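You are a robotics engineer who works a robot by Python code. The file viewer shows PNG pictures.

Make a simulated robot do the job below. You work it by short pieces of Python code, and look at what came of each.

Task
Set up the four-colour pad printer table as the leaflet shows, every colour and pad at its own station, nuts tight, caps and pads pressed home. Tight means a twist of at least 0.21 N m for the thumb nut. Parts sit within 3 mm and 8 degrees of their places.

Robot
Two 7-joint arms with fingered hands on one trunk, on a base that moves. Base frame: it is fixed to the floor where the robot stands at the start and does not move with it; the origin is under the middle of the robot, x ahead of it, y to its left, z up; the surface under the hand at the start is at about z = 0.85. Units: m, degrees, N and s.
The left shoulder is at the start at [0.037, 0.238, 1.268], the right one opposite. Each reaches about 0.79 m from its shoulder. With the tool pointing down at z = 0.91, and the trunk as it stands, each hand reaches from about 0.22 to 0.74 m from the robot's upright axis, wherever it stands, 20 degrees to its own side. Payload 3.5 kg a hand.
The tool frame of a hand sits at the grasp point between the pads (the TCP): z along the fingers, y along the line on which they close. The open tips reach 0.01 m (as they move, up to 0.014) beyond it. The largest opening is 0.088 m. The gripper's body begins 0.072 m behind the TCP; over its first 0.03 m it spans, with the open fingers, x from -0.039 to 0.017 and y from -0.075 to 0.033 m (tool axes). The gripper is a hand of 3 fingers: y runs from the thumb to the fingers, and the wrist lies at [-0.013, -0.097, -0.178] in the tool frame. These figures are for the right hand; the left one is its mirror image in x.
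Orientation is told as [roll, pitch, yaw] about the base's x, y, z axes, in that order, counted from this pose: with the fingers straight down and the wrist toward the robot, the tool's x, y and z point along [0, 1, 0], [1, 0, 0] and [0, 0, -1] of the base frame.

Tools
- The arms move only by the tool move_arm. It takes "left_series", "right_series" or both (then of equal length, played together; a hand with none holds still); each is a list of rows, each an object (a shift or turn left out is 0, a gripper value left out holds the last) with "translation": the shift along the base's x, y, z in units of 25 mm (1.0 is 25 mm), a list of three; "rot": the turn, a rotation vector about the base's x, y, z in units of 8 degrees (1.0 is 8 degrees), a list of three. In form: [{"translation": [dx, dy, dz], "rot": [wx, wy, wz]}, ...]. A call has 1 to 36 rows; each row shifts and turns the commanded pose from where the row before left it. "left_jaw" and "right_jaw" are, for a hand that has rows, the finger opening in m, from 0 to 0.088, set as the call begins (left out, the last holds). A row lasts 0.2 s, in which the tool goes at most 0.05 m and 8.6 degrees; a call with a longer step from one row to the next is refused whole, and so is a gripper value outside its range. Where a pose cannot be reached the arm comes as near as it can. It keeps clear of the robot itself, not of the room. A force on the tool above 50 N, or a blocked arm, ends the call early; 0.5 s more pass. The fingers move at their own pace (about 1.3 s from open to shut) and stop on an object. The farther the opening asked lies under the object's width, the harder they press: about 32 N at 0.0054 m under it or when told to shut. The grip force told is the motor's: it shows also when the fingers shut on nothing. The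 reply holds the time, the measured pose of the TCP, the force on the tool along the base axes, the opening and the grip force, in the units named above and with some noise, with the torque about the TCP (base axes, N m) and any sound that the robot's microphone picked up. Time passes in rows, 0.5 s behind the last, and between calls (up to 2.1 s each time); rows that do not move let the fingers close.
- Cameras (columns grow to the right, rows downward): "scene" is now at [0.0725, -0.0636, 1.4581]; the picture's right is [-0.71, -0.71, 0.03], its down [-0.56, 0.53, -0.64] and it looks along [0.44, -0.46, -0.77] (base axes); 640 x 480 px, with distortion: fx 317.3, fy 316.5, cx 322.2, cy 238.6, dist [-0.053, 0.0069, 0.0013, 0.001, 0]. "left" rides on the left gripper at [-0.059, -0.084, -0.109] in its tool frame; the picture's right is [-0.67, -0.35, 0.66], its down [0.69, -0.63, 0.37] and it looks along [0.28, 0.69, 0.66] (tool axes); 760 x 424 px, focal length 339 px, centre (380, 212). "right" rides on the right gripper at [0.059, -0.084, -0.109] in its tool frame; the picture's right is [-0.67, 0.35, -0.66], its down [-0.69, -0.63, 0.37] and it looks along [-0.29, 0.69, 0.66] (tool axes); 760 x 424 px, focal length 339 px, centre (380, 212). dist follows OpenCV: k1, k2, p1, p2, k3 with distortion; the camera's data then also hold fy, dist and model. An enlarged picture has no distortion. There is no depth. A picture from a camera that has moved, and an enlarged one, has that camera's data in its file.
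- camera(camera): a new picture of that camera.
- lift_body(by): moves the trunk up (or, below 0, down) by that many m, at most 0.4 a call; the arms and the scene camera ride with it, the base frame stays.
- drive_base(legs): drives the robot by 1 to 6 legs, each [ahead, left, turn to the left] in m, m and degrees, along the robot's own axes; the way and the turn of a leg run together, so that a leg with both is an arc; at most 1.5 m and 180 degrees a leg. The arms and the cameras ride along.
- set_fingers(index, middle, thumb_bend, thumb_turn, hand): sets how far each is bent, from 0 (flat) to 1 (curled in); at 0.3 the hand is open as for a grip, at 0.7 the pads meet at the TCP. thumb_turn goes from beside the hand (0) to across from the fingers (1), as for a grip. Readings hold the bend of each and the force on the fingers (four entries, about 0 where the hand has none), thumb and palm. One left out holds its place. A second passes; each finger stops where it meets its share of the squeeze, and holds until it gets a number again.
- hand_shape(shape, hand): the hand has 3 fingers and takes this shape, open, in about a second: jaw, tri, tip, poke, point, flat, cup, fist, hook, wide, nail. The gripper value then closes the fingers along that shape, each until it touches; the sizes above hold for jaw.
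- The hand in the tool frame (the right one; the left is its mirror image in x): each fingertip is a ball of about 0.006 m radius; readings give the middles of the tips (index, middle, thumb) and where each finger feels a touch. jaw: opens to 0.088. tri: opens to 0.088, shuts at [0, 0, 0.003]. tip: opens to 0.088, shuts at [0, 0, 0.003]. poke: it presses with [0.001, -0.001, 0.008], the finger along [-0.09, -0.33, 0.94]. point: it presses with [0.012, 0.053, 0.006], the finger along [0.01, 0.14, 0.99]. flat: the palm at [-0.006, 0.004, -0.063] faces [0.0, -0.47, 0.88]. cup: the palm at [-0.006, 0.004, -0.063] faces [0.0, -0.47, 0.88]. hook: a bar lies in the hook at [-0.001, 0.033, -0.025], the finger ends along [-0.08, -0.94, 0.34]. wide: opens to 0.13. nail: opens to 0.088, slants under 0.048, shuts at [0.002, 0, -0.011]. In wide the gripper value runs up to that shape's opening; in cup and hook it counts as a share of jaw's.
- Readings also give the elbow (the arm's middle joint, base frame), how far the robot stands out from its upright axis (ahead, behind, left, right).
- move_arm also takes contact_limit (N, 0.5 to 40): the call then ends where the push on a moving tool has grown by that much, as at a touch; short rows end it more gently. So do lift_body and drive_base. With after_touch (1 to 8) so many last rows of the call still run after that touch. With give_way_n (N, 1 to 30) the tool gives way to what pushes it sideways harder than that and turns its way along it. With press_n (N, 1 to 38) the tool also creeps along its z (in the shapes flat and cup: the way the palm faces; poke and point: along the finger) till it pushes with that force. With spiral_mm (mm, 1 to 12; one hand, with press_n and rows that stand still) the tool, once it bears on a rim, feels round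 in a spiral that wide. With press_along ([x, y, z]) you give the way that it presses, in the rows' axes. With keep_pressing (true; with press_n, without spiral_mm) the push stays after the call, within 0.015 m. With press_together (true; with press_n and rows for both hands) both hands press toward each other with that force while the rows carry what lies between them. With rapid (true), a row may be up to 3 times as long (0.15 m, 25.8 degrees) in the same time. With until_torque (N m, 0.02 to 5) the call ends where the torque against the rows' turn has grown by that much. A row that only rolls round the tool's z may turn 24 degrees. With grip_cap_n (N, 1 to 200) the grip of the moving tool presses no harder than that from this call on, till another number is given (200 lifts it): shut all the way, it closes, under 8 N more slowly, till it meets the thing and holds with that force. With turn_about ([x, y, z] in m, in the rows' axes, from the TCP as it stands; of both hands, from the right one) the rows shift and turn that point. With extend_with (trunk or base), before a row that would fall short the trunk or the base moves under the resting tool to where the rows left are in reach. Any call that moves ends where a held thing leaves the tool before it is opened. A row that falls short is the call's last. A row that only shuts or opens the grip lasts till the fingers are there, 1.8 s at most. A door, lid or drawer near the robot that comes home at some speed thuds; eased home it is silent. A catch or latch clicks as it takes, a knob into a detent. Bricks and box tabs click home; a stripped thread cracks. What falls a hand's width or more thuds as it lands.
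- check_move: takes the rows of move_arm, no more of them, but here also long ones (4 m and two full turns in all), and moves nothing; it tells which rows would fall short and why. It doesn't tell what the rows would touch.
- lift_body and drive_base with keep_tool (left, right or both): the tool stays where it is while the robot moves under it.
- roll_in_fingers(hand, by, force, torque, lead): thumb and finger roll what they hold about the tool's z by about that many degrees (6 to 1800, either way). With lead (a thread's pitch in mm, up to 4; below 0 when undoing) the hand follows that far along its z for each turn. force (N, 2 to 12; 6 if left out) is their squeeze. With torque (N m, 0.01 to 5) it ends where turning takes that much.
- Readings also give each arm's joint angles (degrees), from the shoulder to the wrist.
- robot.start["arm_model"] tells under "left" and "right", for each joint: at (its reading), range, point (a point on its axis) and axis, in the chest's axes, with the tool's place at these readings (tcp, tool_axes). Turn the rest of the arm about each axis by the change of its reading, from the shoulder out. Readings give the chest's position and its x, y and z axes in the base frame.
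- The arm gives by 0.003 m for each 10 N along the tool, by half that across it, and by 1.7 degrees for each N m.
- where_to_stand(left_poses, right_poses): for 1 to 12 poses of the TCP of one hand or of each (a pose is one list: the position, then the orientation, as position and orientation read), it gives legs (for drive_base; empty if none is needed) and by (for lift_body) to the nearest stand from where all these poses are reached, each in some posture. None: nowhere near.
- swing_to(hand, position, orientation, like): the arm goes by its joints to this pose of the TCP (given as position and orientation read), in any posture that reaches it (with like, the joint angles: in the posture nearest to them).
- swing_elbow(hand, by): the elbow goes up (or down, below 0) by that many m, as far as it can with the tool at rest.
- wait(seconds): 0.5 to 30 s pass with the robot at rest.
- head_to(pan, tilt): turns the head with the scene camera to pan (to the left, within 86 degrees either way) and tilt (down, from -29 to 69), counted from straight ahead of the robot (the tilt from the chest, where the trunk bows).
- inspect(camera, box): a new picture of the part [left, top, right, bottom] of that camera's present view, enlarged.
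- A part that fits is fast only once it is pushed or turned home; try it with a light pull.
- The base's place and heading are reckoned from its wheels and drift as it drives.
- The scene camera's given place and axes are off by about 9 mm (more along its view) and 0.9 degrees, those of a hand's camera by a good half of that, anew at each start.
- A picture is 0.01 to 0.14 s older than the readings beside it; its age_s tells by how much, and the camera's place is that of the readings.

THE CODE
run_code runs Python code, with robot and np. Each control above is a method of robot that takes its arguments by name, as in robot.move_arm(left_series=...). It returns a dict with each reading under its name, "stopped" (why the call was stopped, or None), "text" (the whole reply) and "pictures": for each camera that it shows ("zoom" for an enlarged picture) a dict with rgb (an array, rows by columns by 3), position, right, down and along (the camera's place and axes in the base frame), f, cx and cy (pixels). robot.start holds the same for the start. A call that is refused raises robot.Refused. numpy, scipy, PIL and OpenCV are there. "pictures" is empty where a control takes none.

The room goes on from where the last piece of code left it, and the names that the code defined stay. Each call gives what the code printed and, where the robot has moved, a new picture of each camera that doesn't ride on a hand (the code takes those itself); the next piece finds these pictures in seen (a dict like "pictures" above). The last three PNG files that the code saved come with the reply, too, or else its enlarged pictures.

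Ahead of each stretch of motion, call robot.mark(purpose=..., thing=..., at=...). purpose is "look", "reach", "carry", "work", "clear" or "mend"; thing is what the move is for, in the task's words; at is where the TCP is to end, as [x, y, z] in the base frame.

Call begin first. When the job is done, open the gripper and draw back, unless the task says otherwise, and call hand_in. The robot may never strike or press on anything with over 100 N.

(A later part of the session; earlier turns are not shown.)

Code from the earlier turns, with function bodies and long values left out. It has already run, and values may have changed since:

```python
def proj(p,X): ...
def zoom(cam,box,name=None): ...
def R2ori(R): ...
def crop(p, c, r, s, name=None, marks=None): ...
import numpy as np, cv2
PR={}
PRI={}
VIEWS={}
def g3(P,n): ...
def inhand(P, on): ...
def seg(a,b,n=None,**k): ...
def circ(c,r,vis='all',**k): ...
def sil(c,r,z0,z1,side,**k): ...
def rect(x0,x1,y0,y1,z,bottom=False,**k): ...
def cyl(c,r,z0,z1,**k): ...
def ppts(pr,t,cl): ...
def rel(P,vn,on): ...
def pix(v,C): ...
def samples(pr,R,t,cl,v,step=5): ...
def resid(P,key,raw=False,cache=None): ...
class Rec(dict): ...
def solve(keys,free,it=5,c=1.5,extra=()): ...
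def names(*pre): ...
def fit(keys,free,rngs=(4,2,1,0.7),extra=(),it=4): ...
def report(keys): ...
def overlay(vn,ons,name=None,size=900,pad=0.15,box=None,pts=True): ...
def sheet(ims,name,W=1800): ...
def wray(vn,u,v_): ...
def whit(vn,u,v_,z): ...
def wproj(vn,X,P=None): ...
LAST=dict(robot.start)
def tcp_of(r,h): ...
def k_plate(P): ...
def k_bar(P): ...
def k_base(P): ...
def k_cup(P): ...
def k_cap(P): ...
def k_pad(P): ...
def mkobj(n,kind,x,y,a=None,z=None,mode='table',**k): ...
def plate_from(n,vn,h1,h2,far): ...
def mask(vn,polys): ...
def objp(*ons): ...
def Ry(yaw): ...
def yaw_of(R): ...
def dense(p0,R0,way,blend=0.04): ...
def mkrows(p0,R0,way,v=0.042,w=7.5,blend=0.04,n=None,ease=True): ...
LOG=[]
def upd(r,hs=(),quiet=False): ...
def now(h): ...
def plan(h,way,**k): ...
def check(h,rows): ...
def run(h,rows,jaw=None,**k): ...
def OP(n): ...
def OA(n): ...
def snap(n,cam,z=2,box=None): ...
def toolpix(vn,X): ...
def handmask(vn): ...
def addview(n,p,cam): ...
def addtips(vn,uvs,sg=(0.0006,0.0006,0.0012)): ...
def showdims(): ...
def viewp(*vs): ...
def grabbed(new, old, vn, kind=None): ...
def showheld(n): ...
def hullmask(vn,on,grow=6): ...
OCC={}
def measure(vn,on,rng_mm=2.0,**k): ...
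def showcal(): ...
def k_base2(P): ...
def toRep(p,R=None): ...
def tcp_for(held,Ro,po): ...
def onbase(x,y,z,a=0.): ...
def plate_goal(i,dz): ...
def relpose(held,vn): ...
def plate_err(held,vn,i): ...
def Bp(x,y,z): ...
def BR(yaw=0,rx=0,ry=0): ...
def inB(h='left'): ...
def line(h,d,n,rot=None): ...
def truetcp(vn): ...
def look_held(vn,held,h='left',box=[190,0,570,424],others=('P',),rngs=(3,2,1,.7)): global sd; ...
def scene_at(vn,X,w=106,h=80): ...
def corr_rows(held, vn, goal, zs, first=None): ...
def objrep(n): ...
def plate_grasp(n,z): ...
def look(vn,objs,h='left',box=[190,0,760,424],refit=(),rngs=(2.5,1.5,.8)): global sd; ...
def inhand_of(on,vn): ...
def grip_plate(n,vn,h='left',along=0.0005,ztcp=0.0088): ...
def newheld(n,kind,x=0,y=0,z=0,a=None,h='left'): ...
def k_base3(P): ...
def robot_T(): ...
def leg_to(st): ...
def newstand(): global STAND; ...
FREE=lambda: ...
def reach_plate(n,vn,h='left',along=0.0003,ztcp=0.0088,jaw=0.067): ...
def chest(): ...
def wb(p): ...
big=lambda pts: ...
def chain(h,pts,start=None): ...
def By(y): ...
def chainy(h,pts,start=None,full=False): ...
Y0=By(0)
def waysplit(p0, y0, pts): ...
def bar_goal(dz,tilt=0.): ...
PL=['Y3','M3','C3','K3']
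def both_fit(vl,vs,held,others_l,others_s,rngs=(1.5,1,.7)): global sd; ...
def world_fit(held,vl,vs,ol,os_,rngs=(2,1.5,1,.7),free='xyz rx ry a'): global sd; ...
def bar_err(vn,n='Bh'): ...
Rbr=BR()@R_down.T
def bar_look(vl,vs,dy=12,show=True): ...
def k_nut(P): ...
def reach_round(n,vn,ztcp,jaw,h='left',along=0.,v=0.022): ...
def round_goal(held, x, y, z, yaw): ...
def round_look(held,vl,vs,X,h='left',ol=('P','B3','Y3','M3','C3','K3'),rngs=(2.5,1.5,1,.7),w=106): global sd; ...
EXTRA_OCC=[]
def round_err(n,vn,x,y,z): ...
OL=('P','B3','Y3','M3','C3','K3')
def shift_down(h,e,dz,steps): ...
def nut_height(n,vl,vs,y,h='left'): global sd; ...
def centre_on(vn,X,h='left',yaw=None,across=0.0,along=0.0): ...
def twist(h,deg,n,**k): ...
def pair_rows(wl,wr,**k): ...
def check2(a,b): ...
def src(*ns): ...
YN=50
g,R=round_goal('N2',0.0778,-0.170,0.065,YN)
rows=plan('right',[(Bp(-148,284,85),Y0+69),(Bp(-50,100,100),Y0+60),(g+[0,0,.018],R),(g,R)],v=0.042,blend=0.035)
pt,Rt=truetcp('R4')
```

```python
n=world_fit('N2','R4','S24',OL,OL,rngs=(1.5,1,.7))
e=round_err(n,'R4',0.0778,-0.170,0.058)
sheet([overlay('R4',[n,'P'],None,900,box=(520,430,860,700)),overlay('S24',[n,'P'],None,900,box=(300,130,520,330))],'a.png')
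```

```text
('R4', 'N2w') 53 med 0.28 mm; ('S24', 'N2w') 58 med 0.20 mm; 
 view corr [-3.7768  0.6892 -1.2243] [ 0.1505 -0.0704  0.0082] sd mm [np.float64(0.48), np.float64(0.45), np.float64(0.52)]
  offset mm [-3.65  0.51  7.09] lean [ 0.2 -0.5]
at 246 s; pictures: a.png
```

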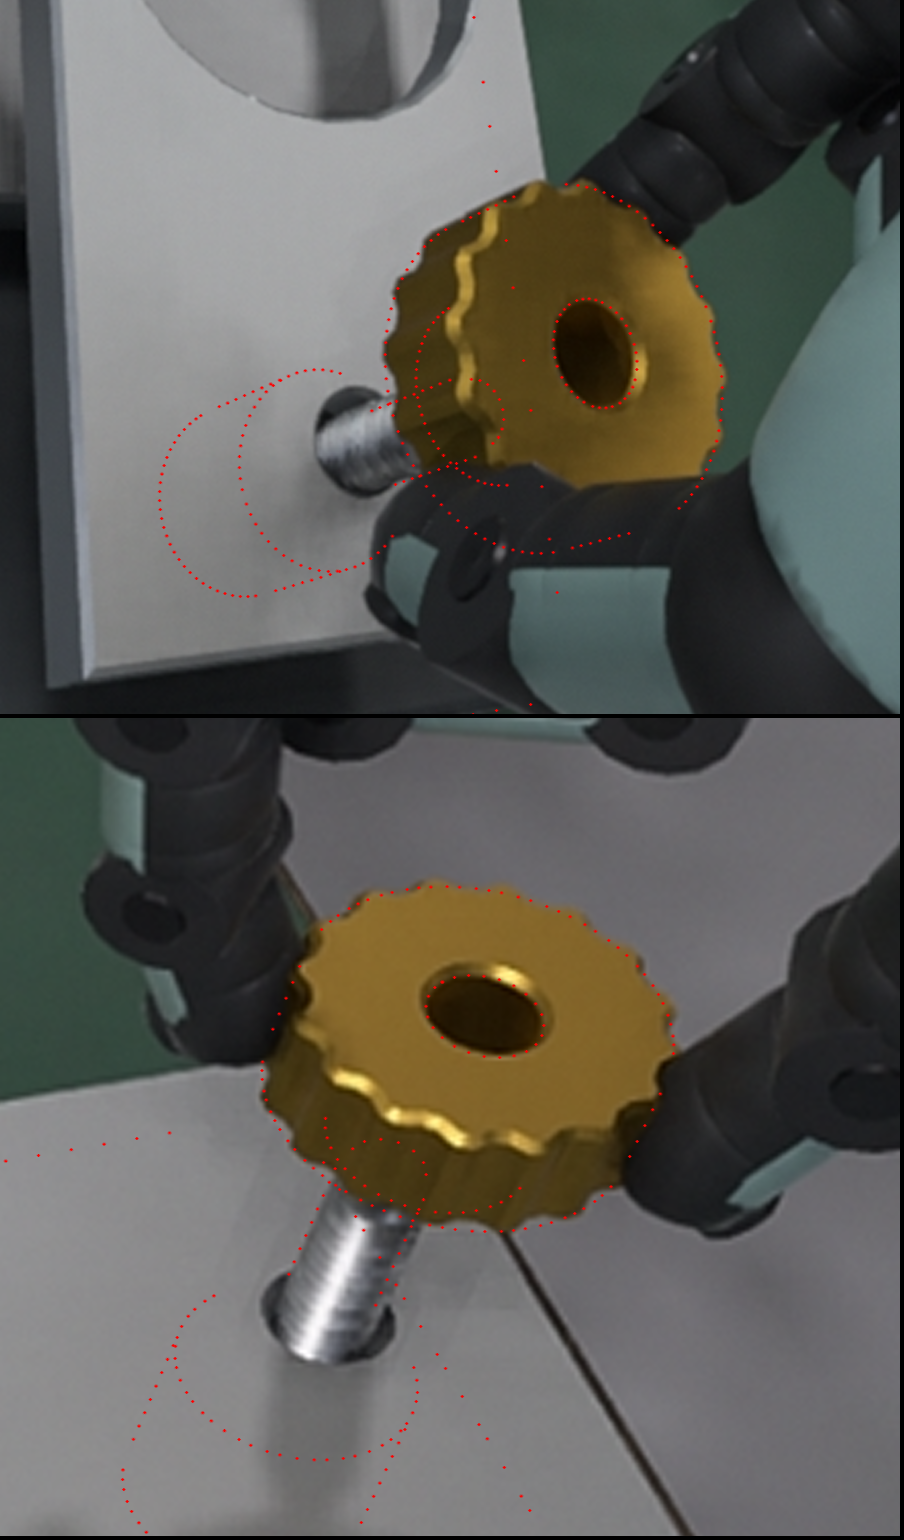

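```python
z0=inB('right')[0][2]
run('right',shift_down('right',e,0.002,[0.002,0.003,0.004,0.004,0.003,0.002]),contact_limit=3)
print(inB('right'),z0)
snap('R5','right',2,[0,0,570,424])
for i in range(3):
    PRI['R5.t%d'%i]=(PR['R4.t%d'%i],0.001);PRI['R5.r%d'%i]=(PR['R4.r%d'%i],np.radians(0.15));PR['R5.t%d'%i]=PR['R4.t%d'%i];PR['R5.r%d'%i]=PR['R4.r%d'%i]
scene_at('S25',Bp(70,-150,60))
sheet([crop(VIEWS['R5'],(700,570),(170,135),2.6),crop(VIEWS['S25'],(410,230),(110,100),3.6)],'a.png')
```

```text
t 247.5 stopped stopped in row 7 (right hand): the force on the tool changed by as much as was asked; the commanded pose now lies on the row's line, as far along as the tool got ['right_touch: [[0.0, 0.0151, 0.0028], -, [0.0, -0.0144, 0.0027]]', "right joints allow a turn about the tool's z of: [140.0, -50.0]", "stopped in row 7 (right hand): the force on the tool changed by as much as was asked; the commanded pose now lies on the row's line, as far along as the tool got"] chest [-0.0256, -0.508, 1.1837]
  right [0.3013, -1.0095, 0.9121] [0.2, -0.4, 29.0] F [-0.3, 2.2, -0.8] T [0.02, -0.01, 0.01] w 0.0244 grip 12.2 
    q [58.8, 42.7, -41.4, 72.7, 110.2, -79.3, -20.1] elbow [-0.0568, -0.9908, 1.0767] 
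    tips [[-0.0002, 0.0179, 0.0021], [-0.0069, -0.0021, -0.0503], [0.0008, -0.0185, 0.002]] [11.7, 0.0, 0.0, 0.0, 11.0, 0.0]
(array([  80.4, -171.3,   62.5]), array([-0.1, -0.2, 49.9])) 77.1
at 248 s; pictures: scene, a.png
```

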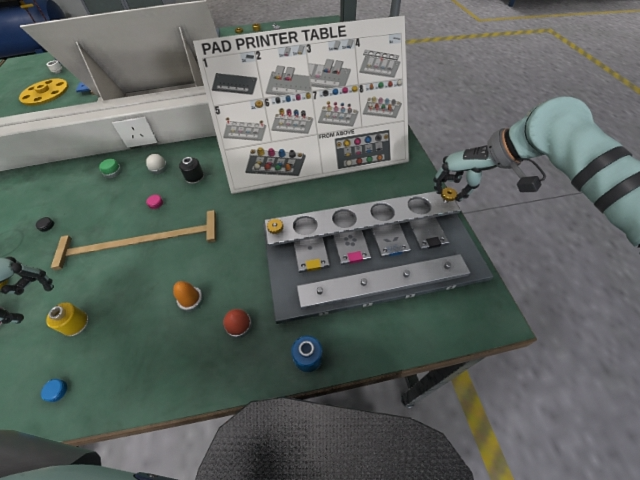

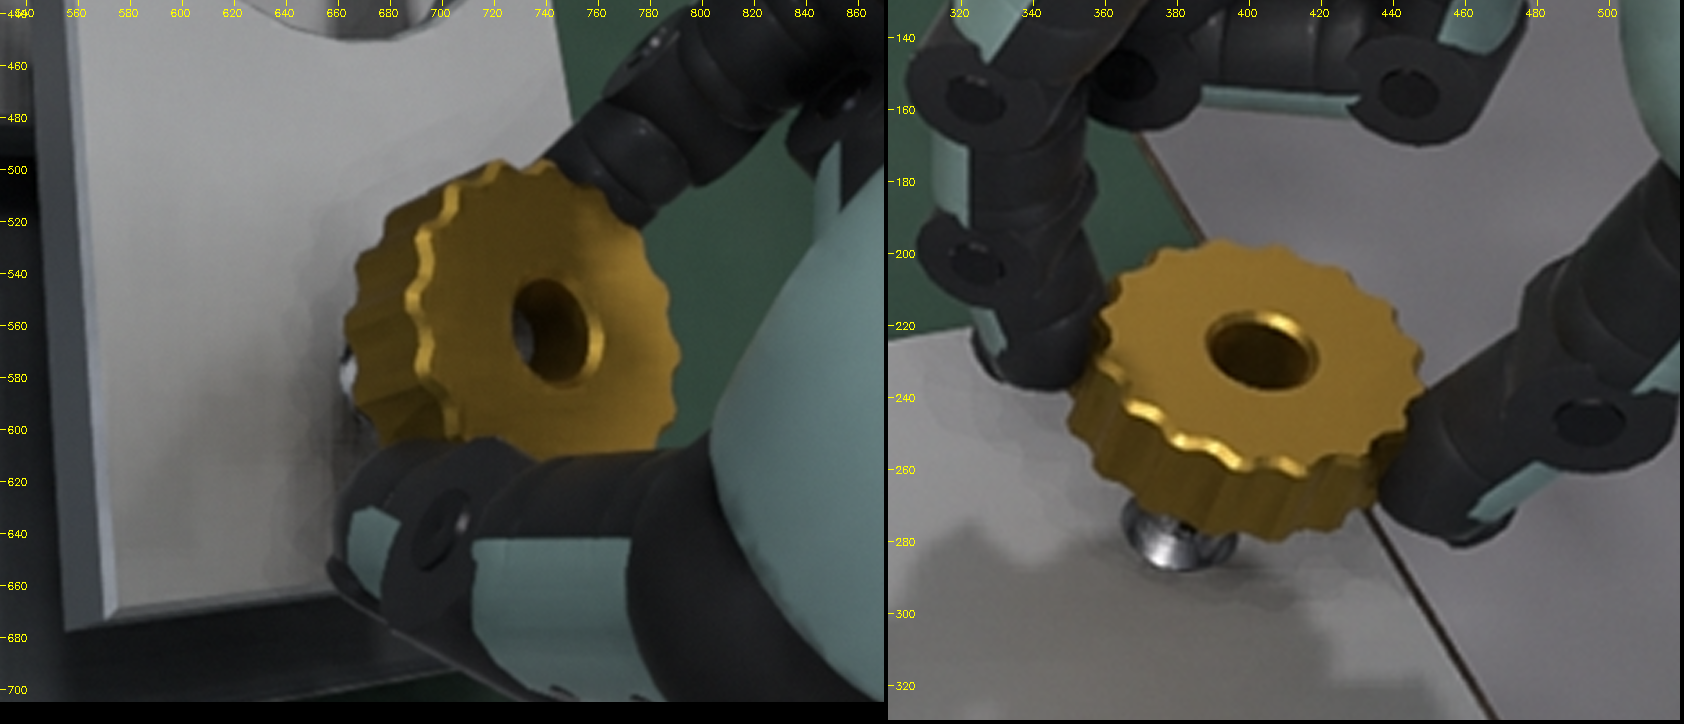

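```python
def rview(vl,prev,held=None,ol=OL,rngs=(3,2,1.2,.7),st=0.0015,sr=0.2):
    for i in range(3):
        for c,s in(('t',st),('r',np.radians(sr))):
            k_='%s.%s%d'%(vl,c,i);PR[k_]=PR['%s.%s%d'%(prev,c,i)] if prev else 0.;PRI[k_]=(PR[k_],s)
    OCC[(vl,'P')]=PL+['B3']+EXTRA_OCC
    for o in PL: OCC[(vl,o)]=['B3']+EXTRA_OCC
    OCC[(vl,'B3')]=list(EXTRA_OCC)
    if held: VIEWS[vl]['held']=[held]
    fit([(vl,o) for o in ol],viewp(vl),rngs=rngs);report([(vl,o) for o in ol])
    pt,Rt=truetcp(vl);print(' view corr',g3(PR,vl+'.t')*1e3,np.degrees(g3(PR,vl+'.r')),'true tcp',np.round(wb(pt),1))
def sview(vs,held=None,ol=OL):
    OCC[(vs,'P')]=PL+['B3']+EXTRA_OCC
    for o in PL: OCC[(vs,o)]=['B3']+EXTRA_OCC
    OCC[(vs,'B3')]=list(EXTRA_OCC)
    if held: VIEWS[vs]['held']=[held]
    fit([(vs,o) for o in ol],viewp(vs),rngs=(1.5,1,.7))
rview('R5','R4','N2');sview('S25')
for k_,s_ in(('x',.003),('y',.003),('z',.003),('rx',.05),('ry',.05)): PRI['N2.'+k_]=(PR['N2.'+k_],s_)
PR['N2.z']=-0.0098
fit([('R5','N2')],objp('N2'),rngs=(2,1.5,1,.7));showheld('N2')
n=world_fit('N2','R5','S25',OL,OL,rngs=(2,1.5,1,.7))
e=round_err(n,'R5',0.0778,-0.170,0.058);print(wb(truetcp('R5')[0]));inhand_of(n,'R5')
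sheet([overlay('R5',[n,'P'],None,900,box=(520,430,860,700)),overlay('S25',[n,'P'],None,900,box=(300,130,520,330))],'a.png',W=1810)
```

```text
('R5', 'P') 73 med 0.14 mm; ('R5', 'B3') 179 med 0.15 mm; ('R5', 'M3') 12 med 0.52 mm; ('R5', 'C3') 98 med 0.12 mm; ('R5', 'K3') 105 med 0.21 mm; 
 view corr [-3.0223 -0.2787 -1.6317] [ 0.1372 -0.0525  0.1382] true tcp [  76.9 -170.7   61.6]
N2 xyz mm [  0.63  -0.44 -12.35] rx,ry,a [0.44 0.17 0.  ] sd [0.0, 0.0, 0.0]
('R5', 'N2w') 53 med 0.17 mm; ('S25', 'N2w') 61 med 0.21 mm; 
 view corr [-2.9435 -0.2848 -1.6464] [ 0.149  -0.0643  0.1306] sd mm [np.float64(0.49), np.float64(0.44), np.float64(0.52)]
  offset mm [-0.71 -0.59 -8.  ] lean [ 0.5 -0.5]
[  76.8953 -170.7154   61.688 ]
N2w in hand frame (across, along, up) mm [  0.2  -0.1 -11.7] angles [  0.4   0.5 -28.9]
at 248 s; pictures: a.png
```

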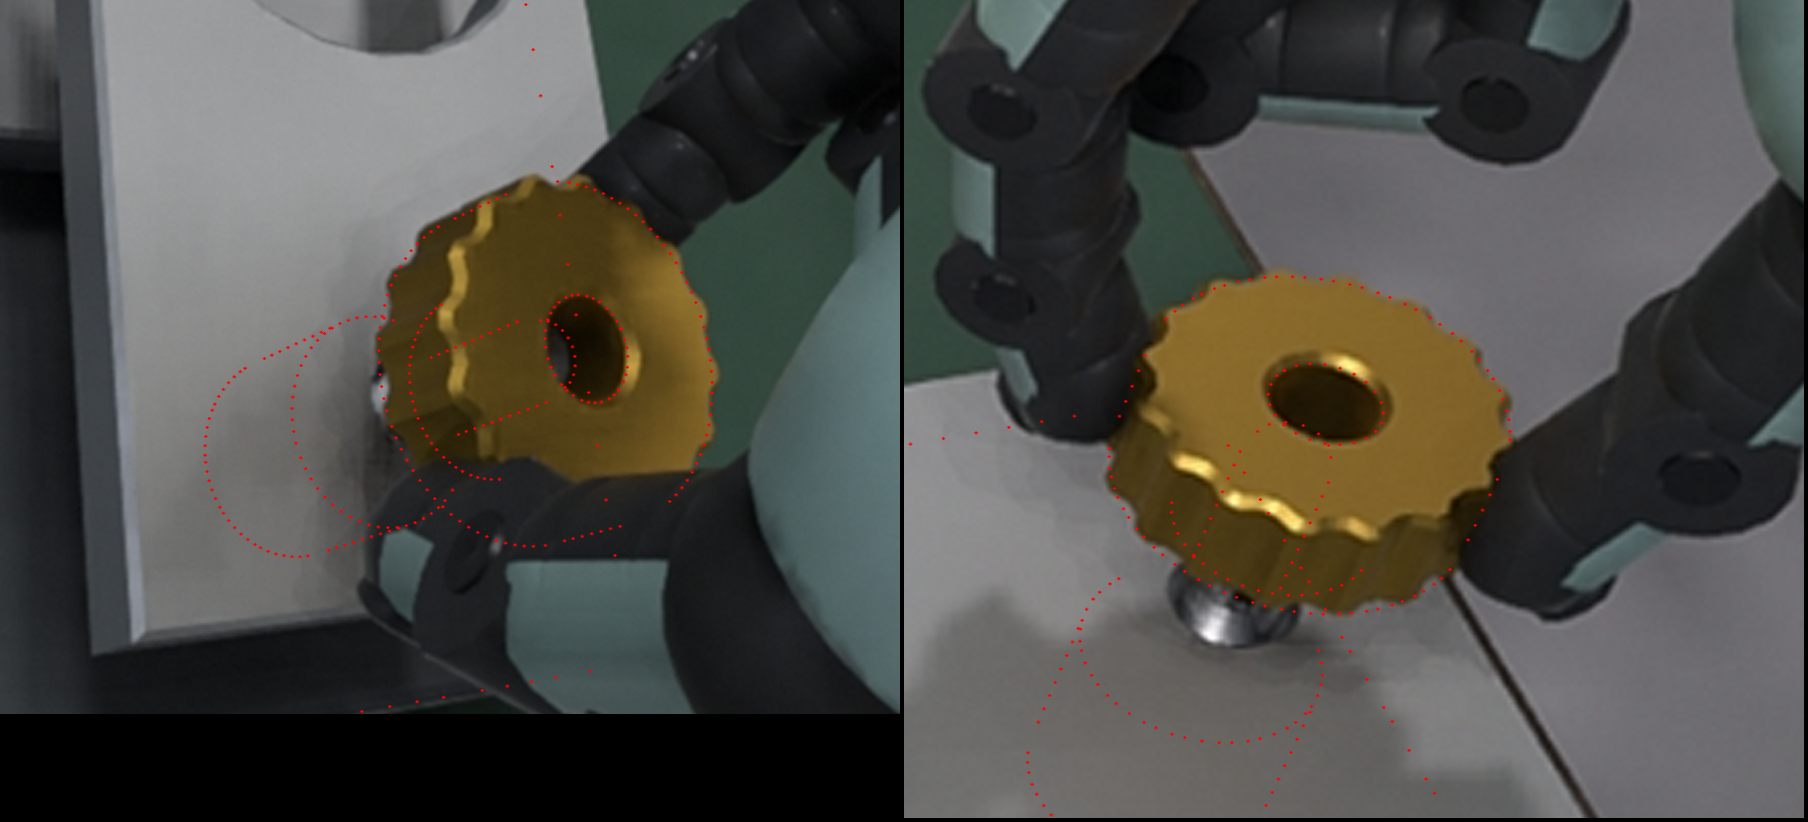

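```python
robot.mark(purpose='work',thing='screw the second thumb nut down on the right post',at=[float(x) for x in now('right')[0]-[0,0,.007]])
sh=Rbr@np.array([0.0007,0.0010,0])
run('right',line('right',sh,1)+[{},{},{},{}],press_n=3.5);print(inB('right'))
r=robot.roll_in_fingers(hand='right',by=720,force=7,lead=1.25);upd(r,['right']);print(inB('right'))
mkobj('NR','nut',*onbase(0.0778,-0.170,0)[1][:2],None,0.045)
_nh=nut_height
def nut_height_r(vl,vs,prev):
    snap(vl,'right',2,[0,0,570,424]);scene_at(vs,Bp(70,-150,60))
    rview(vl,prev,'NR');sview(vs,'NR');best=None;n='NR'
    for z in np.arange(0.040,0.0495,0.0015):
        PR[n+'.z']=z;fit([(vl,n),(vs,n)],[n+'.z'],rngs=(1.2,.8));rr=np.concatenate([resid(PR,(v,n),True)[0] for v in(vl,vs)]);sc=np.sum(np.exp(-(rr/.4)**2))
        if best is None or sc>best[0]: best=(sc,PR[n+'.z'])
    PR[n+'.z']=best[1];print(' nut bottom z %.2f (left nut %.2f)'%(best[1]*1e3,PR['NL.z']*1e3))
    sheet([overlay(vl,[n],None,700,pad=.5),overlay(vs,[n],None,700,pad=.5)],'a.png')
nut_height_r('R6','S26','R5')
```

```text
t 248.9 stopped None ['left_mean force: [0.09, -0.02, 0.02]', 'right_mean force: [-2.75, 2.74, 1.02]', 'right_touch: [[-0.0005, 0.014, 0.0032], -, [-0.0001, -0.0135, 0.0029]]', "right joints allow a turn about the tool's z of: [140.0, -50.0]"] chest [-0.0278, -0.5088, 1.1838]
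  right [0.3023, -1.0088, 0.9101] [-0.1, -0.3, 28.9] F [-3.7, 3.0, 1.9] T [0.0, 0.02, -0.01] w 0.0242 grip 11.3 
    q [58.8, 42.2, -41.4, 71.8, 110.0, -79.1, -20.7] elbow [-0.0571, -0.9894, 1.0769] 
    tips [[0.0001, 0.0166, 0.0027], [-0.0069, -0.0021, -0.0503], [-0.0003, -0.019, 0.0029]] [10.5, 0.1, 0.0, 0.0, 12.5, 0.1]
(array([  80.6, -170.6,   59.8]), array([-0. , -0.2, 49.9]))
t 284.9 stopped None ['fingers rolled: 720.0', 'strokes: 18'] chest [-0.0265, -0.5082, 1.1843]
  right [0.3026, -1.0089, 0.9058] [0.0, -0.3, 28.9] F [-0.2, 0.4, 0.4] T [-0.01, 0.0, -0.01] w 0.0309 grip 0.1 
    q [58.5, 42.1, -41.4, 71.7, 109.7, -78.8, -21.1] elbow [-0.0546, -0.9942, 1.0723] 
    tips [[0.0075, 0.0208, 0.0033], [-0.0065, -0.0021, -0.0432], [-0.0075, -0.0223, 0.0032]] [0.0, 0.0, 0.0, 0.0, 0.1, 0.0]
(array([  81.6, -171.1,   54.7]), array([ 0. , -0.1, 49.9]))
('R6', 'P') 61 med 0.23 mm; ('R6', 'B3') 176 med 0.13 mm; ('R6', 'M3') 5 med 0.45 mm; ('R6', 'C3') 75 med 0.11 mm; ('R6', 'K3') 105 med 0.24 mm; 
 view corr [-2.3865 -0.223  -2.3317] [ 0.0335 -0.0751  0.203 ] true tcp [  78.1 -171.1   54.6]
 nut bottom z 43.78 (left nut 43.32)
at 285 s; pictures: scene, a.png
```

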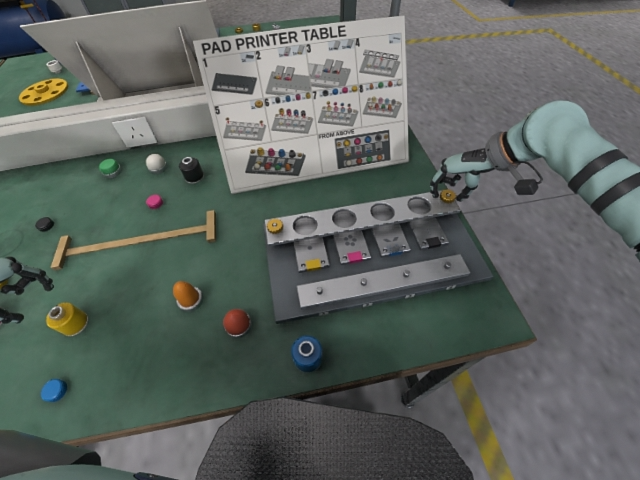

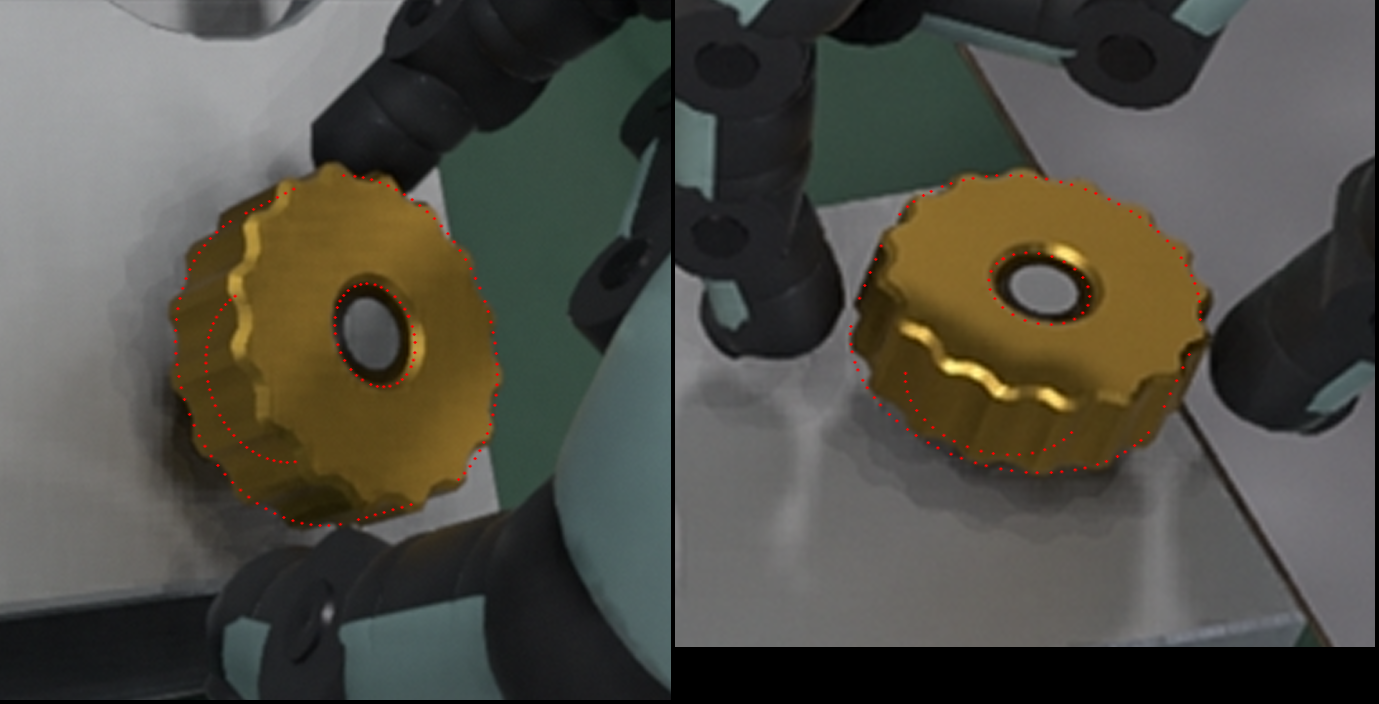

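```python
for L in LOG[-22:]:
    print(L.get('time_s'),L.get('left_position'),L.get('left_orientation'),L.get('left_wrist_torque'),[l for l in L['text'].split('\n') if 'roll' in l or 'stroke' in l or 'stopped' in l])
base=robot.camera(camera='scene')['pictures']['scene'];ims=[]
for y in(170,-170):
    u,v=proj(base,Bp(78,y,52));u+=0;p=zoom('scene',[u-26,v-16,u+26,v+23]);ims.append(p['rgb'])
sheet(ims,'a.png')
```

```text
107.4 [0.572, -0.2621, 0.9128] [-0.3, 0.0, -21.4] [-0.02, 0.05, 0.0] []
108.3 [0.5724, -0.2632, 0.9139] [-0.3, 0.0, -21.4] [-0.01, -0.01, -0.02] []
110.2 [0.5703, -0.2632, 0.8641] [0.2, 0.1, -21.4] [0.01, -0.04, -0.02] []
111.0 [0.571, -0.2645, 0.8625] [0.2, 0.1, -21.4] [0.0, 0.03, 0.0] []
114.5 [0.4192, -0.6888, 0.9279] [-0.4, -0.2, -76.0] [-0.01, -0.03, 0.01] []
116.8 [0.4208, -0.6895, 0.9104] [-0.4, -0.2, -76.0] [-0.04, 0.02, -0.04] ["stopped in row 9 (left hand): the force on the tool changed by as much as was asked; the commanded pose now lies on the row's line, as far along as the tool got"]
117.8 [0.4223, -0.6898, 0.9103] [-0.4, -0.2, -76.0] [0.0, 0.01, -0.04] []
157.7 [0.422, -0.689, 0.9068] [-0.4, -0.2, -76.0] [0.04, -0.01, 0.01] ['fingers rolled: 719.0', 'strokes: 20']
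223.8 [0.4141, -0.6867, 0.9065] [-1.0, -0.1, -84.0] [0.02, 0.0, -0.01] ['fingers rolled: 658.0', 'strokes: 19']
224.6 [0.4231, -0.6894, 0.9063] [0.0, -0.3, -84.1] [0.02, -0.02, -0.02] []
225.9 [0.4231, -0.6894, 0.9062] [0.0, -0.3, -84.1] [-0.03, -0.06, -0.04] []
231.0 [0.4241, -0.6912, 0.9051] [-0.4, -0.8, -119.4] [-0.01, 0.01, 0.24] []
232.3 [0.4241, -0.6914, 0.9052] [-0.3, -0.4, -134.5] [-0.03, 0.01, 0.35] []
233.5 [0.424, -0.6909, 0.9054] [-0.3, -0.4, -135.0] [0.02, -0.01, 0.0] []
238.3 [0.4663, -0.3063, 0.9495] [0.0, 0.2, -56.4] [0.0, 0.01, 0.0] []
239.2 [0.4662, -0.3063, 0.9496] [0.0, 0.2, -56.4] [0.0, -0.02, 0.02] []
240.5 [0.4663, -0.3062, 0.9496] [0.0, 0.2, -56.4] [-0.02, 0.01, -0.01] []
242.0 [0.4662, -0.3063, 0.9496] [0.0, 0.2, -56.4] [0.02, 0.0, -0.01] []
245.7 [0.466, -0.3067, 0.9498] [0.1, 0.2, -56.4] [0.01, -0.03, 0.02] []
247.5 [0.4661, -0.3066, 0.9498] [0.0, 0.2, -56.4] [0.02, 0.0, -0.01] ["stopped in row 7 (right hand): the force on the tool changed by as much as was asked; the commanded pose now lies on the row's line, as far along as the tool got"]
248.9 [0.4666, -0.3061, 0.9486] [0.1, 0.2, -56.4] [-0.02, 0.02, -0.02] []
284.9 [0.467, -0.3066, 0.9485] [0.1, 0.2, -56.4] [0.01, 0.02, 0.02] ['fingers rolled: 720.0', 'strokes: 18']
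at 285 s; pictures: a.png
```

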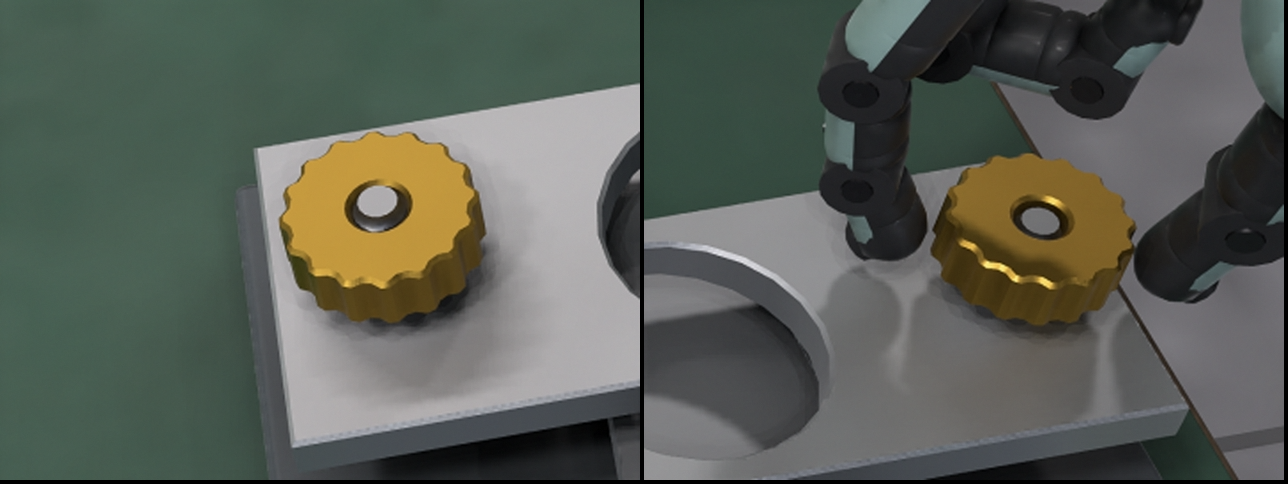

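```python
r=robot.roll_in_fingers(hand='right',by=660,force=7,lead=0.3);upd(r,['right']);print(inB('right'))
nut_height_r('R7','S27','R6')
base=robot.camera(camera='scene')['pictures']['scene'];ims=[]
for y in(170,-170):
    u,v=proj(base,Bp(78,y,52));p=zoom('scene',[u-26,v-16,u+26,v+23]);ims.append(p['rgb'])
sheet(ims,'b.png')
```

```text
t 351.6 stopped None ['left_mean force: [-0.09, 0.17, -0.02]', 'right_mean force: [1.82, -6.41, 3.33]', 'right_touch: [[0.0028, 0.0249, 0.0103], -, [0.0043, -0.0242, 0.0091]]', 'fingers rolled: 660.0', 'strokes: 18'] chest [-0.0256, -0.5083, 1.1848]
  right [0.3017, -1.0117, 0.9028] [-0.6, -0.6, 0.1] F [0.8, 0.2, 4.6] T [0.01, 0.06, 0.01] w 0.0322 grip 0.0 
    q [56.2, 47.8, -47.5, 86.3, 84.4, -64.8, 18.1] elbow [-0.0853, -0.9998, 1.0791] 
    tips [[0.0006, 0.022, 0.0032], [-0.0081, -0.0032, -0.0424], [0.0002, -0.0206, 0.0018]] [0.6, 0.1, 0.0, 0.2, 3.8, 0.1]
(array([  81.4, -174.5,   52.7]), array([-0.6, -0.6, 21.2]))
('R7', 'B3') 153 med 0.28 mm; ('R7', 'C3') 18 med 0.22 mm; ('R7', 'K3') 145 med 0.20 mm; 
 view corr [-2.9628 -0.0506 -0.3718] [-0.0154  0.0161  0.2189] true tcp [  79.4 -173.    50.9]
 nut bottom z 41.88 (left nut 43.32)
at 352 s; pictures: scene, a.png, b.png
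```

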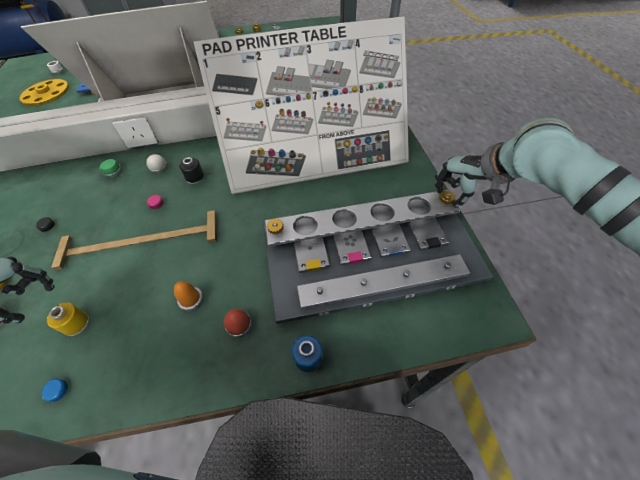

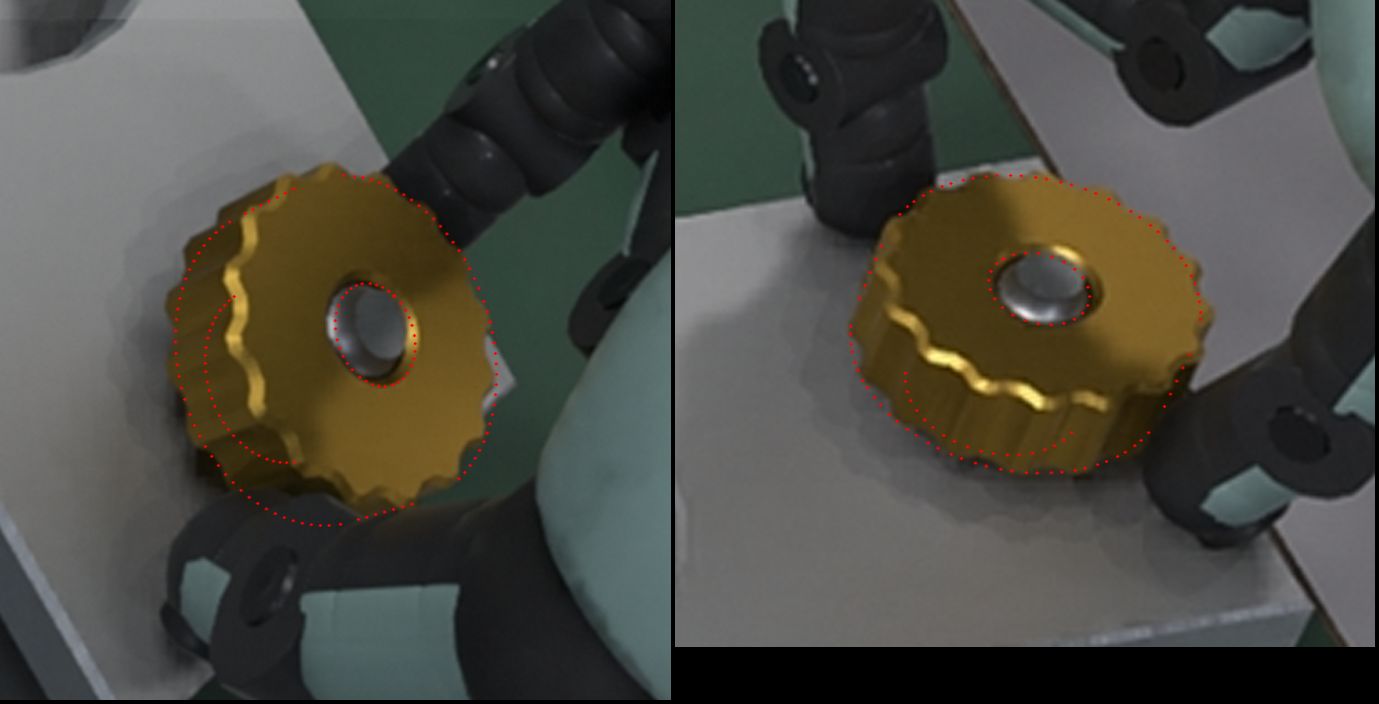

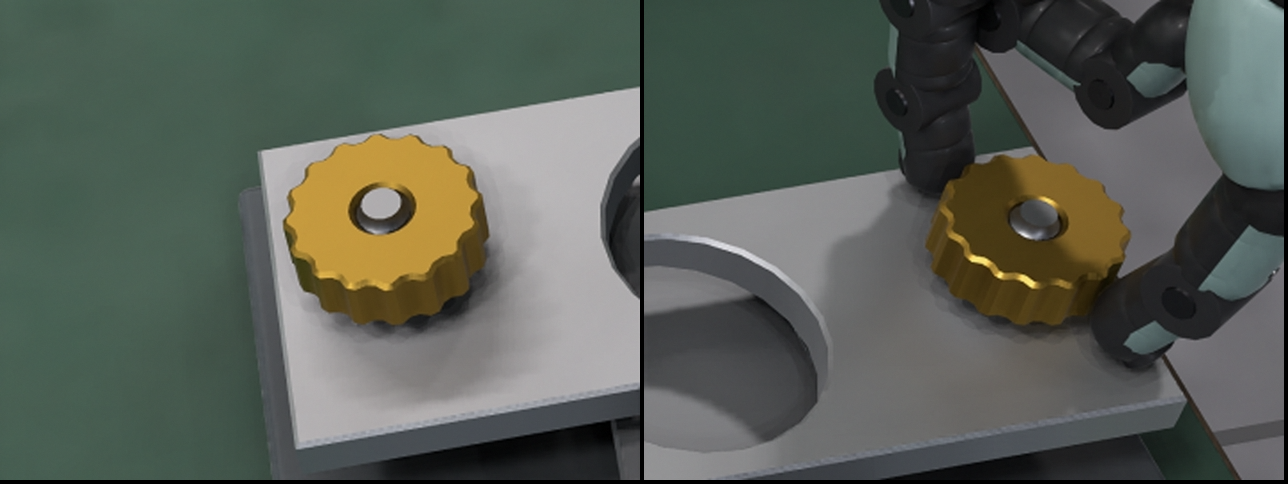

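```python
run('right',centre_on('R7',Bp(77.8,-170,54.3),'right'));print(inB('right'))
run('right',[{},{}],jaw=0.0,grip_cap_n=26)
r=twist('right',36,12,until_torque=0.28)
```

```text
t 352.3 stopped None ["right joints allow a turn about the tool's z of: [110.0, -80.0]"] chest [-0.0264, -0.5094, 1.1848]
  right [0.3016, -1.0097, 0.9064] [-0.2, -0.2, 0.1] F [0.3, -0.6, -0.2] T [0.0, 0.02, -0.04] w 0.0368 grip 0.0 
    q [56.7, 48.1, -47.7, 87.0, 85.0, -65.9, 19.3] elbow [-0.0841, -0.9988, 1.0793] 
    tips [[-0.0002, 0.0238, 0.0026], [-0.0078, -0.0034, -0.0389], [0.0001, -0.0255, 0.0026]] [0.0, 0.0, 0.0, 0.1, 0.0, 0.1]
(array([  82.8, -171.1,   57.4]), array([-0.3, -0.2, 21.2]))
t 353.7 stopped None ['left_mean force: [0.0, 0.13, -0.28]', 'right_mean force: [0.26, -0.77, 0.16]', 'right_touch: [[0.0012, 0.0153, 0.0037], -, [0.001, -0.0137, 0.0019]]', "right joints allow a turn about the tool's z of: [110.0, -80.0]"] chest [-0.0262, -0.5102, 1.1838]
  right [0.3013, -1.0103, 0.9063] [-0.2, -0.3, 0.1] F [0.2, -2.7, 0.0] T [0.01, -0.02, -0.04] w 0.0219 grip 25.7 
    q [56.6, 48.1, -47.6, 87.0, 84.9, -65.8, 19.3] elbow [-0.0841, -0.9988, 1.0793] 
    tips [[0.0002, 0.0172, 0.0029], [-0.0063, -0.0023, -0.0451], [0.0003, -0.0182, 0.0022]] [24.1, 0.1, 0.0, 0.0, 23.4, 0.0]
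t 358.0 stopped None ['right_touch: [[-0.0001, 0.0145, 0.0034], -, [0.0012, -0.0149, 0.0026]]', "right joints allow a turn about the tool's z of: [80.0, -110.0]"] chest [-0.0277, -0.5096, 1.1853]
  right [0.3001, -1.0117, 0.9068] [-0.2, -0.3, -35.5] F [-2.7, -5.1, 2.3] T [0.01, 0.01, 0.29] w 0.0199 grip 26.1 
    q [56.6, 45.1, -49.8, 94.8, 62.8, -83.5, 74.6] elbow [-0.072, -0.9932, 1.0694] 
    tips [[0.0002, 0.0159, 0.003], [-0.0075, -0.0017, -0.0486], [0.0, -0.0191, 0.0022]] [23.9, 0.1, 0.0, 0.0, 26.4, 0.1]
(array([  79.7, -173.9,   55.6]), array([ -0.3,  -0.1, -14.5])) [[-0.0001, 0.0145, 0.0034], None, [0.0012, -0.0149, 0.0026]]
at 358 s; pictures: scene
```

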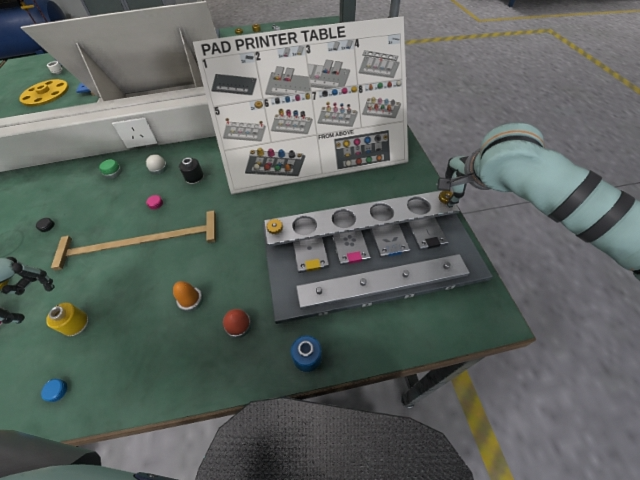

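```python
r=twist('right',8,3,until_torque=0.1)
print([l for l in r['text'].split('\n') if 'sound' in l or 'hear' in l])
```

```text
t 359.1 stopped None ['right_touch: [[0.0014, 0.013, 0.0031], -, [0.0026, -0.0146, 0.0023]]', "right joints allow a turn about the tool's z of: [70.0, -120.0]"] chest [-0.0282, -0.5096, 1.1852]
  right [0.2988, -1.0136, 0.9045] [-0.1, 0.0, -43.5] F [-10.1, -6.5, 0.8] T [-0.01, 0.05, 0.14] w 0.0196 grip 25.7 
    q [57.0, 43.4, -49.9, 94.8, 61.6, -90.3, 85.2] elbow [-0.0659, -0.9911, 1.0655] 
    tips [[0.0002, 0.0159, 0.003], [-0.0075, -0.0017, -0.0486], [0.0009, -0.018, 0.0015]] [19.2, 0.0, 0.1, 0.0, 24.3, 0.1]
(array([  78.4, -174.5,   56.6]), array([ -0.2,   0.2, -22.6])) [[0.0014, 0.013, 0.0031], None, [0.0026, -0.0146, 0.0023]]
[]
at 359 s; pictures: scene
```

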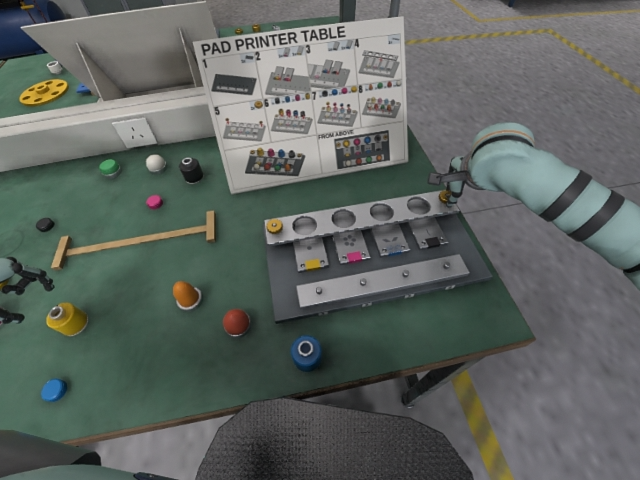

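```python
print(r['text'])
snap('R8','right',2,[0,0,570,424]);scene_at('S28',Bp(70,-150,60))
rview('R8','R7','NR');sview('S28','NR')
inhand_of('NR','R8')
sheet([overlay('R8',['NR'],None,700,pad=.9),overlay('S28',['NR'],None,700,pad=.9)],'a.png')
```

```text
time_s: 359.1
left_position: [0.4641, -0.3082, 0.9495]
left_orientation: [0.1, 0.2, -56.4]
left_contact_force: [0.0, 0.1, 0.1]
left_wrist_torque: [-0.01, 0.03, -0.02]
left_width: 0.0416
left_finger_force: 0.1
left_shape: tip
left_bend: [0.5, 0.93, 0.51, 1.0]
left_finger forces: [0.1, 0.0, 0.0, 0.0, 0.1, 0.0]
left_fingertips: [[0.0004, 0.0264, 0.0037], [0.0073, -0.003, -0.0403], [0.0005, -0.0276, 0.0027]]
left_joint angles: [66.8, 139.7, -108.8, 130.9, 142.8, -15.9, -52.7]
left_elbow: [0.245, -0.1098, 1.3286]
right_position: [0.2988, -1.0136, 0.9045]
right_orientation: [-0.1, 0.0, -43.5]
right_contact_force: [-10.1, -6.5, 0.8]
right_wrist_torque: [-0.01, 0.05, 0.14]
right_width: 0.0196
right_finger_force: 25.7
right_shape: tip
right_bend: [0.61, 1.0, 0.58, 1.0]
right_finger forces: [19.2, 0.0, 0.1, 0.0, 24.3, 0.1]
right_fingertips: [[0.0002, 0.0159, 0.003], [-0.0075, -0.0017, -0.0486], [0.0009, -0.018, 0.0015]]
right_touch: [[0.0014, 0.013, 0.0031], -, [0.0026, -0.0146, 0.0023]]
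right_joint angles: [57.0, 43.4, -49.9, 94.8, 61.6, -90.3, 85.2]
right_elbow: [-0.0659, -0.9911, 1.0655]
right joints allow a turn about the tool's z of: [70.0, -120.0]
trunk travel left (down, up): [-0.26, 0.194]
robot x, y, heading: [-0.0279, -0.5072, -41.5]
stands out: [0.617, 0.25, 0.574, 0.461]
chest position: [-0.0282, -0.5096, 1.1852]
chest axes: [[0.7463, -0.6577, -0.1024], [0.6612, 0.7502, 0.0006], [0.0764, -0.0682, 0.9947]]
head pan, tilt: [7.9, 50.0]
('R8', 'P') 3 med 1.07 mm; ('R8', 'B3') 139 med 0.13 mm; ('R8', 'K3') 25 med 0.48 mm; 
 view corr [-2.2953  1.6978  0.8526] [-0.024   0.0363  0.0535] true tcp [  77.2 -173.9   53.9]
NR in hand frame (across, along, up) mm [ -0.9   3.9 -12. ] angles [ 0.  -0.2 43.8]
at 359 s; pictures: a.png
```

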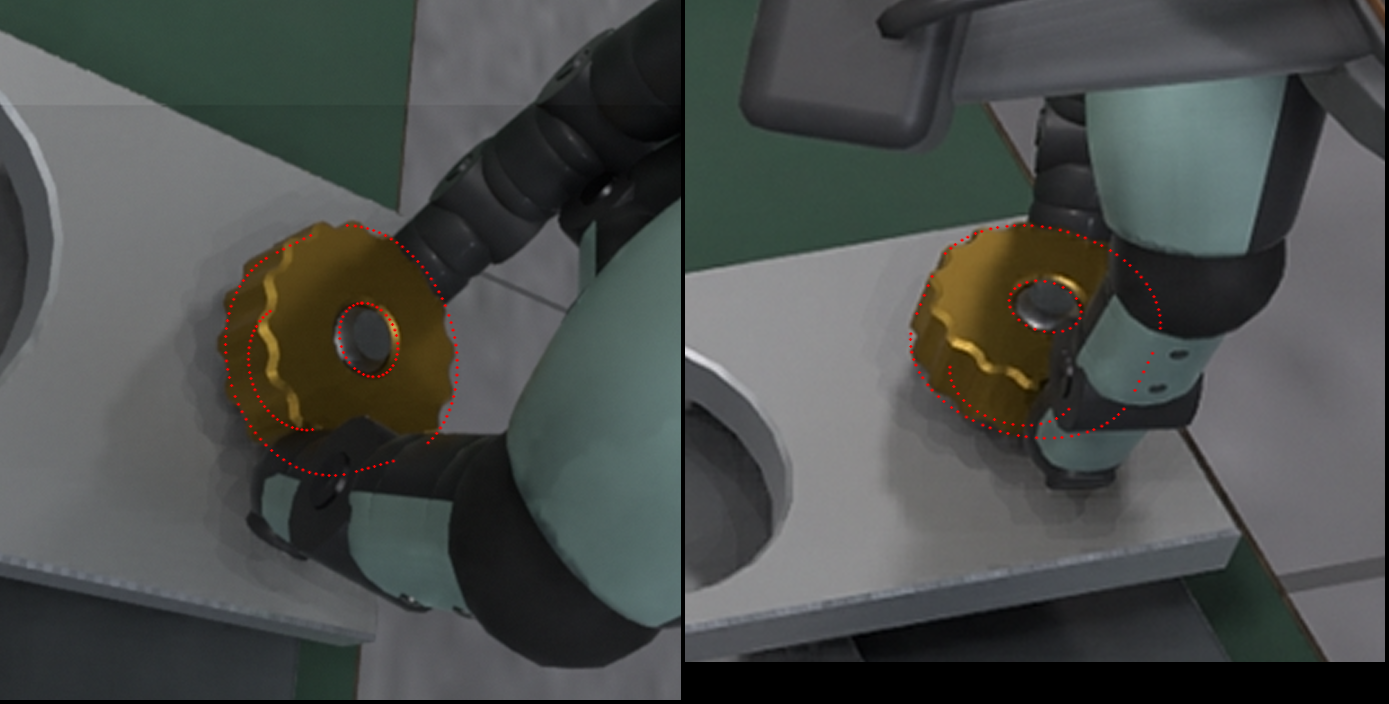

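```python
YS=[114,38,-38,-114]
def okm(t): return 'ok' if t.startswith('every') else t[:110]
cy=wb(toRep(OP('ocupY'))[0])
for i,y in enumerate(YS):
    for yw in(0,-20,-35,-50,-65,-80):
        t=chainy('left',[(Bp(30,330,110),Y0-30),(Bp(77.8,y,95),Y0+yw),(Bp(77.8,y,58),Y0+yw)])
        print('left S%d'%(i+1),yw,okm(t))
for yw in(30,50,70,90):
    t=chainy('right',[(Bp(78,-172,100),Y0-20),(Bp(-40,-60,110),Y0+yw/2),(Bp(-152,152,95),Y0+yw),(Bp(-152,152,32),Y0+yw),(Bp(-152,152,95),Y0+yw),(Bp(77.8,-38,95),Y0+25),(Bp(77.8,-38,58),Y0+25)])
    print('right blue',yw,okm(t))
```

```text
left S1 0 ok
left S1 -20 ok
left S1 -35 ok
left S1 -50 ok
left S1 -65 ok
left S1 -80 ok
left S2 0 ok
left S2 -20 ok
left S2 -35 ok
left S2 -50 ok
left S2 -65 ok
left S2 -80 ok
left S3 0 left hand would fall short: row 2, 3 (row 2: the arm would meet the other arm; short by 0.016 m and 1.0 degree
left S3 -20 ok
left S3 -35 ok
left S3 -50 ok
left S3 -65 ok
left S3 -80 ok
left S4 0 left hand would fall short: row 2, 3 (row 2: the arm would meet the other arm; short by 0.083 m and 5.0 degree
left S4 -20 left hand would fall short: row 2, 3 (row 2: the arm would meet the other arm; short by 0.047 m and 1.0 degree
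left S4 -35 left hand would fall short: row 2, 3 (row 2: the arm would meet the other arm; short by 0.021 m and 0.0 degree
left S4 -50 ok
left S4 -65 ok
left S4 -80 ok
right blue 30 ok
right blue 50 ok
right blue 70 ok
right blue 90 ok
at 359 s; pictures: scene
```

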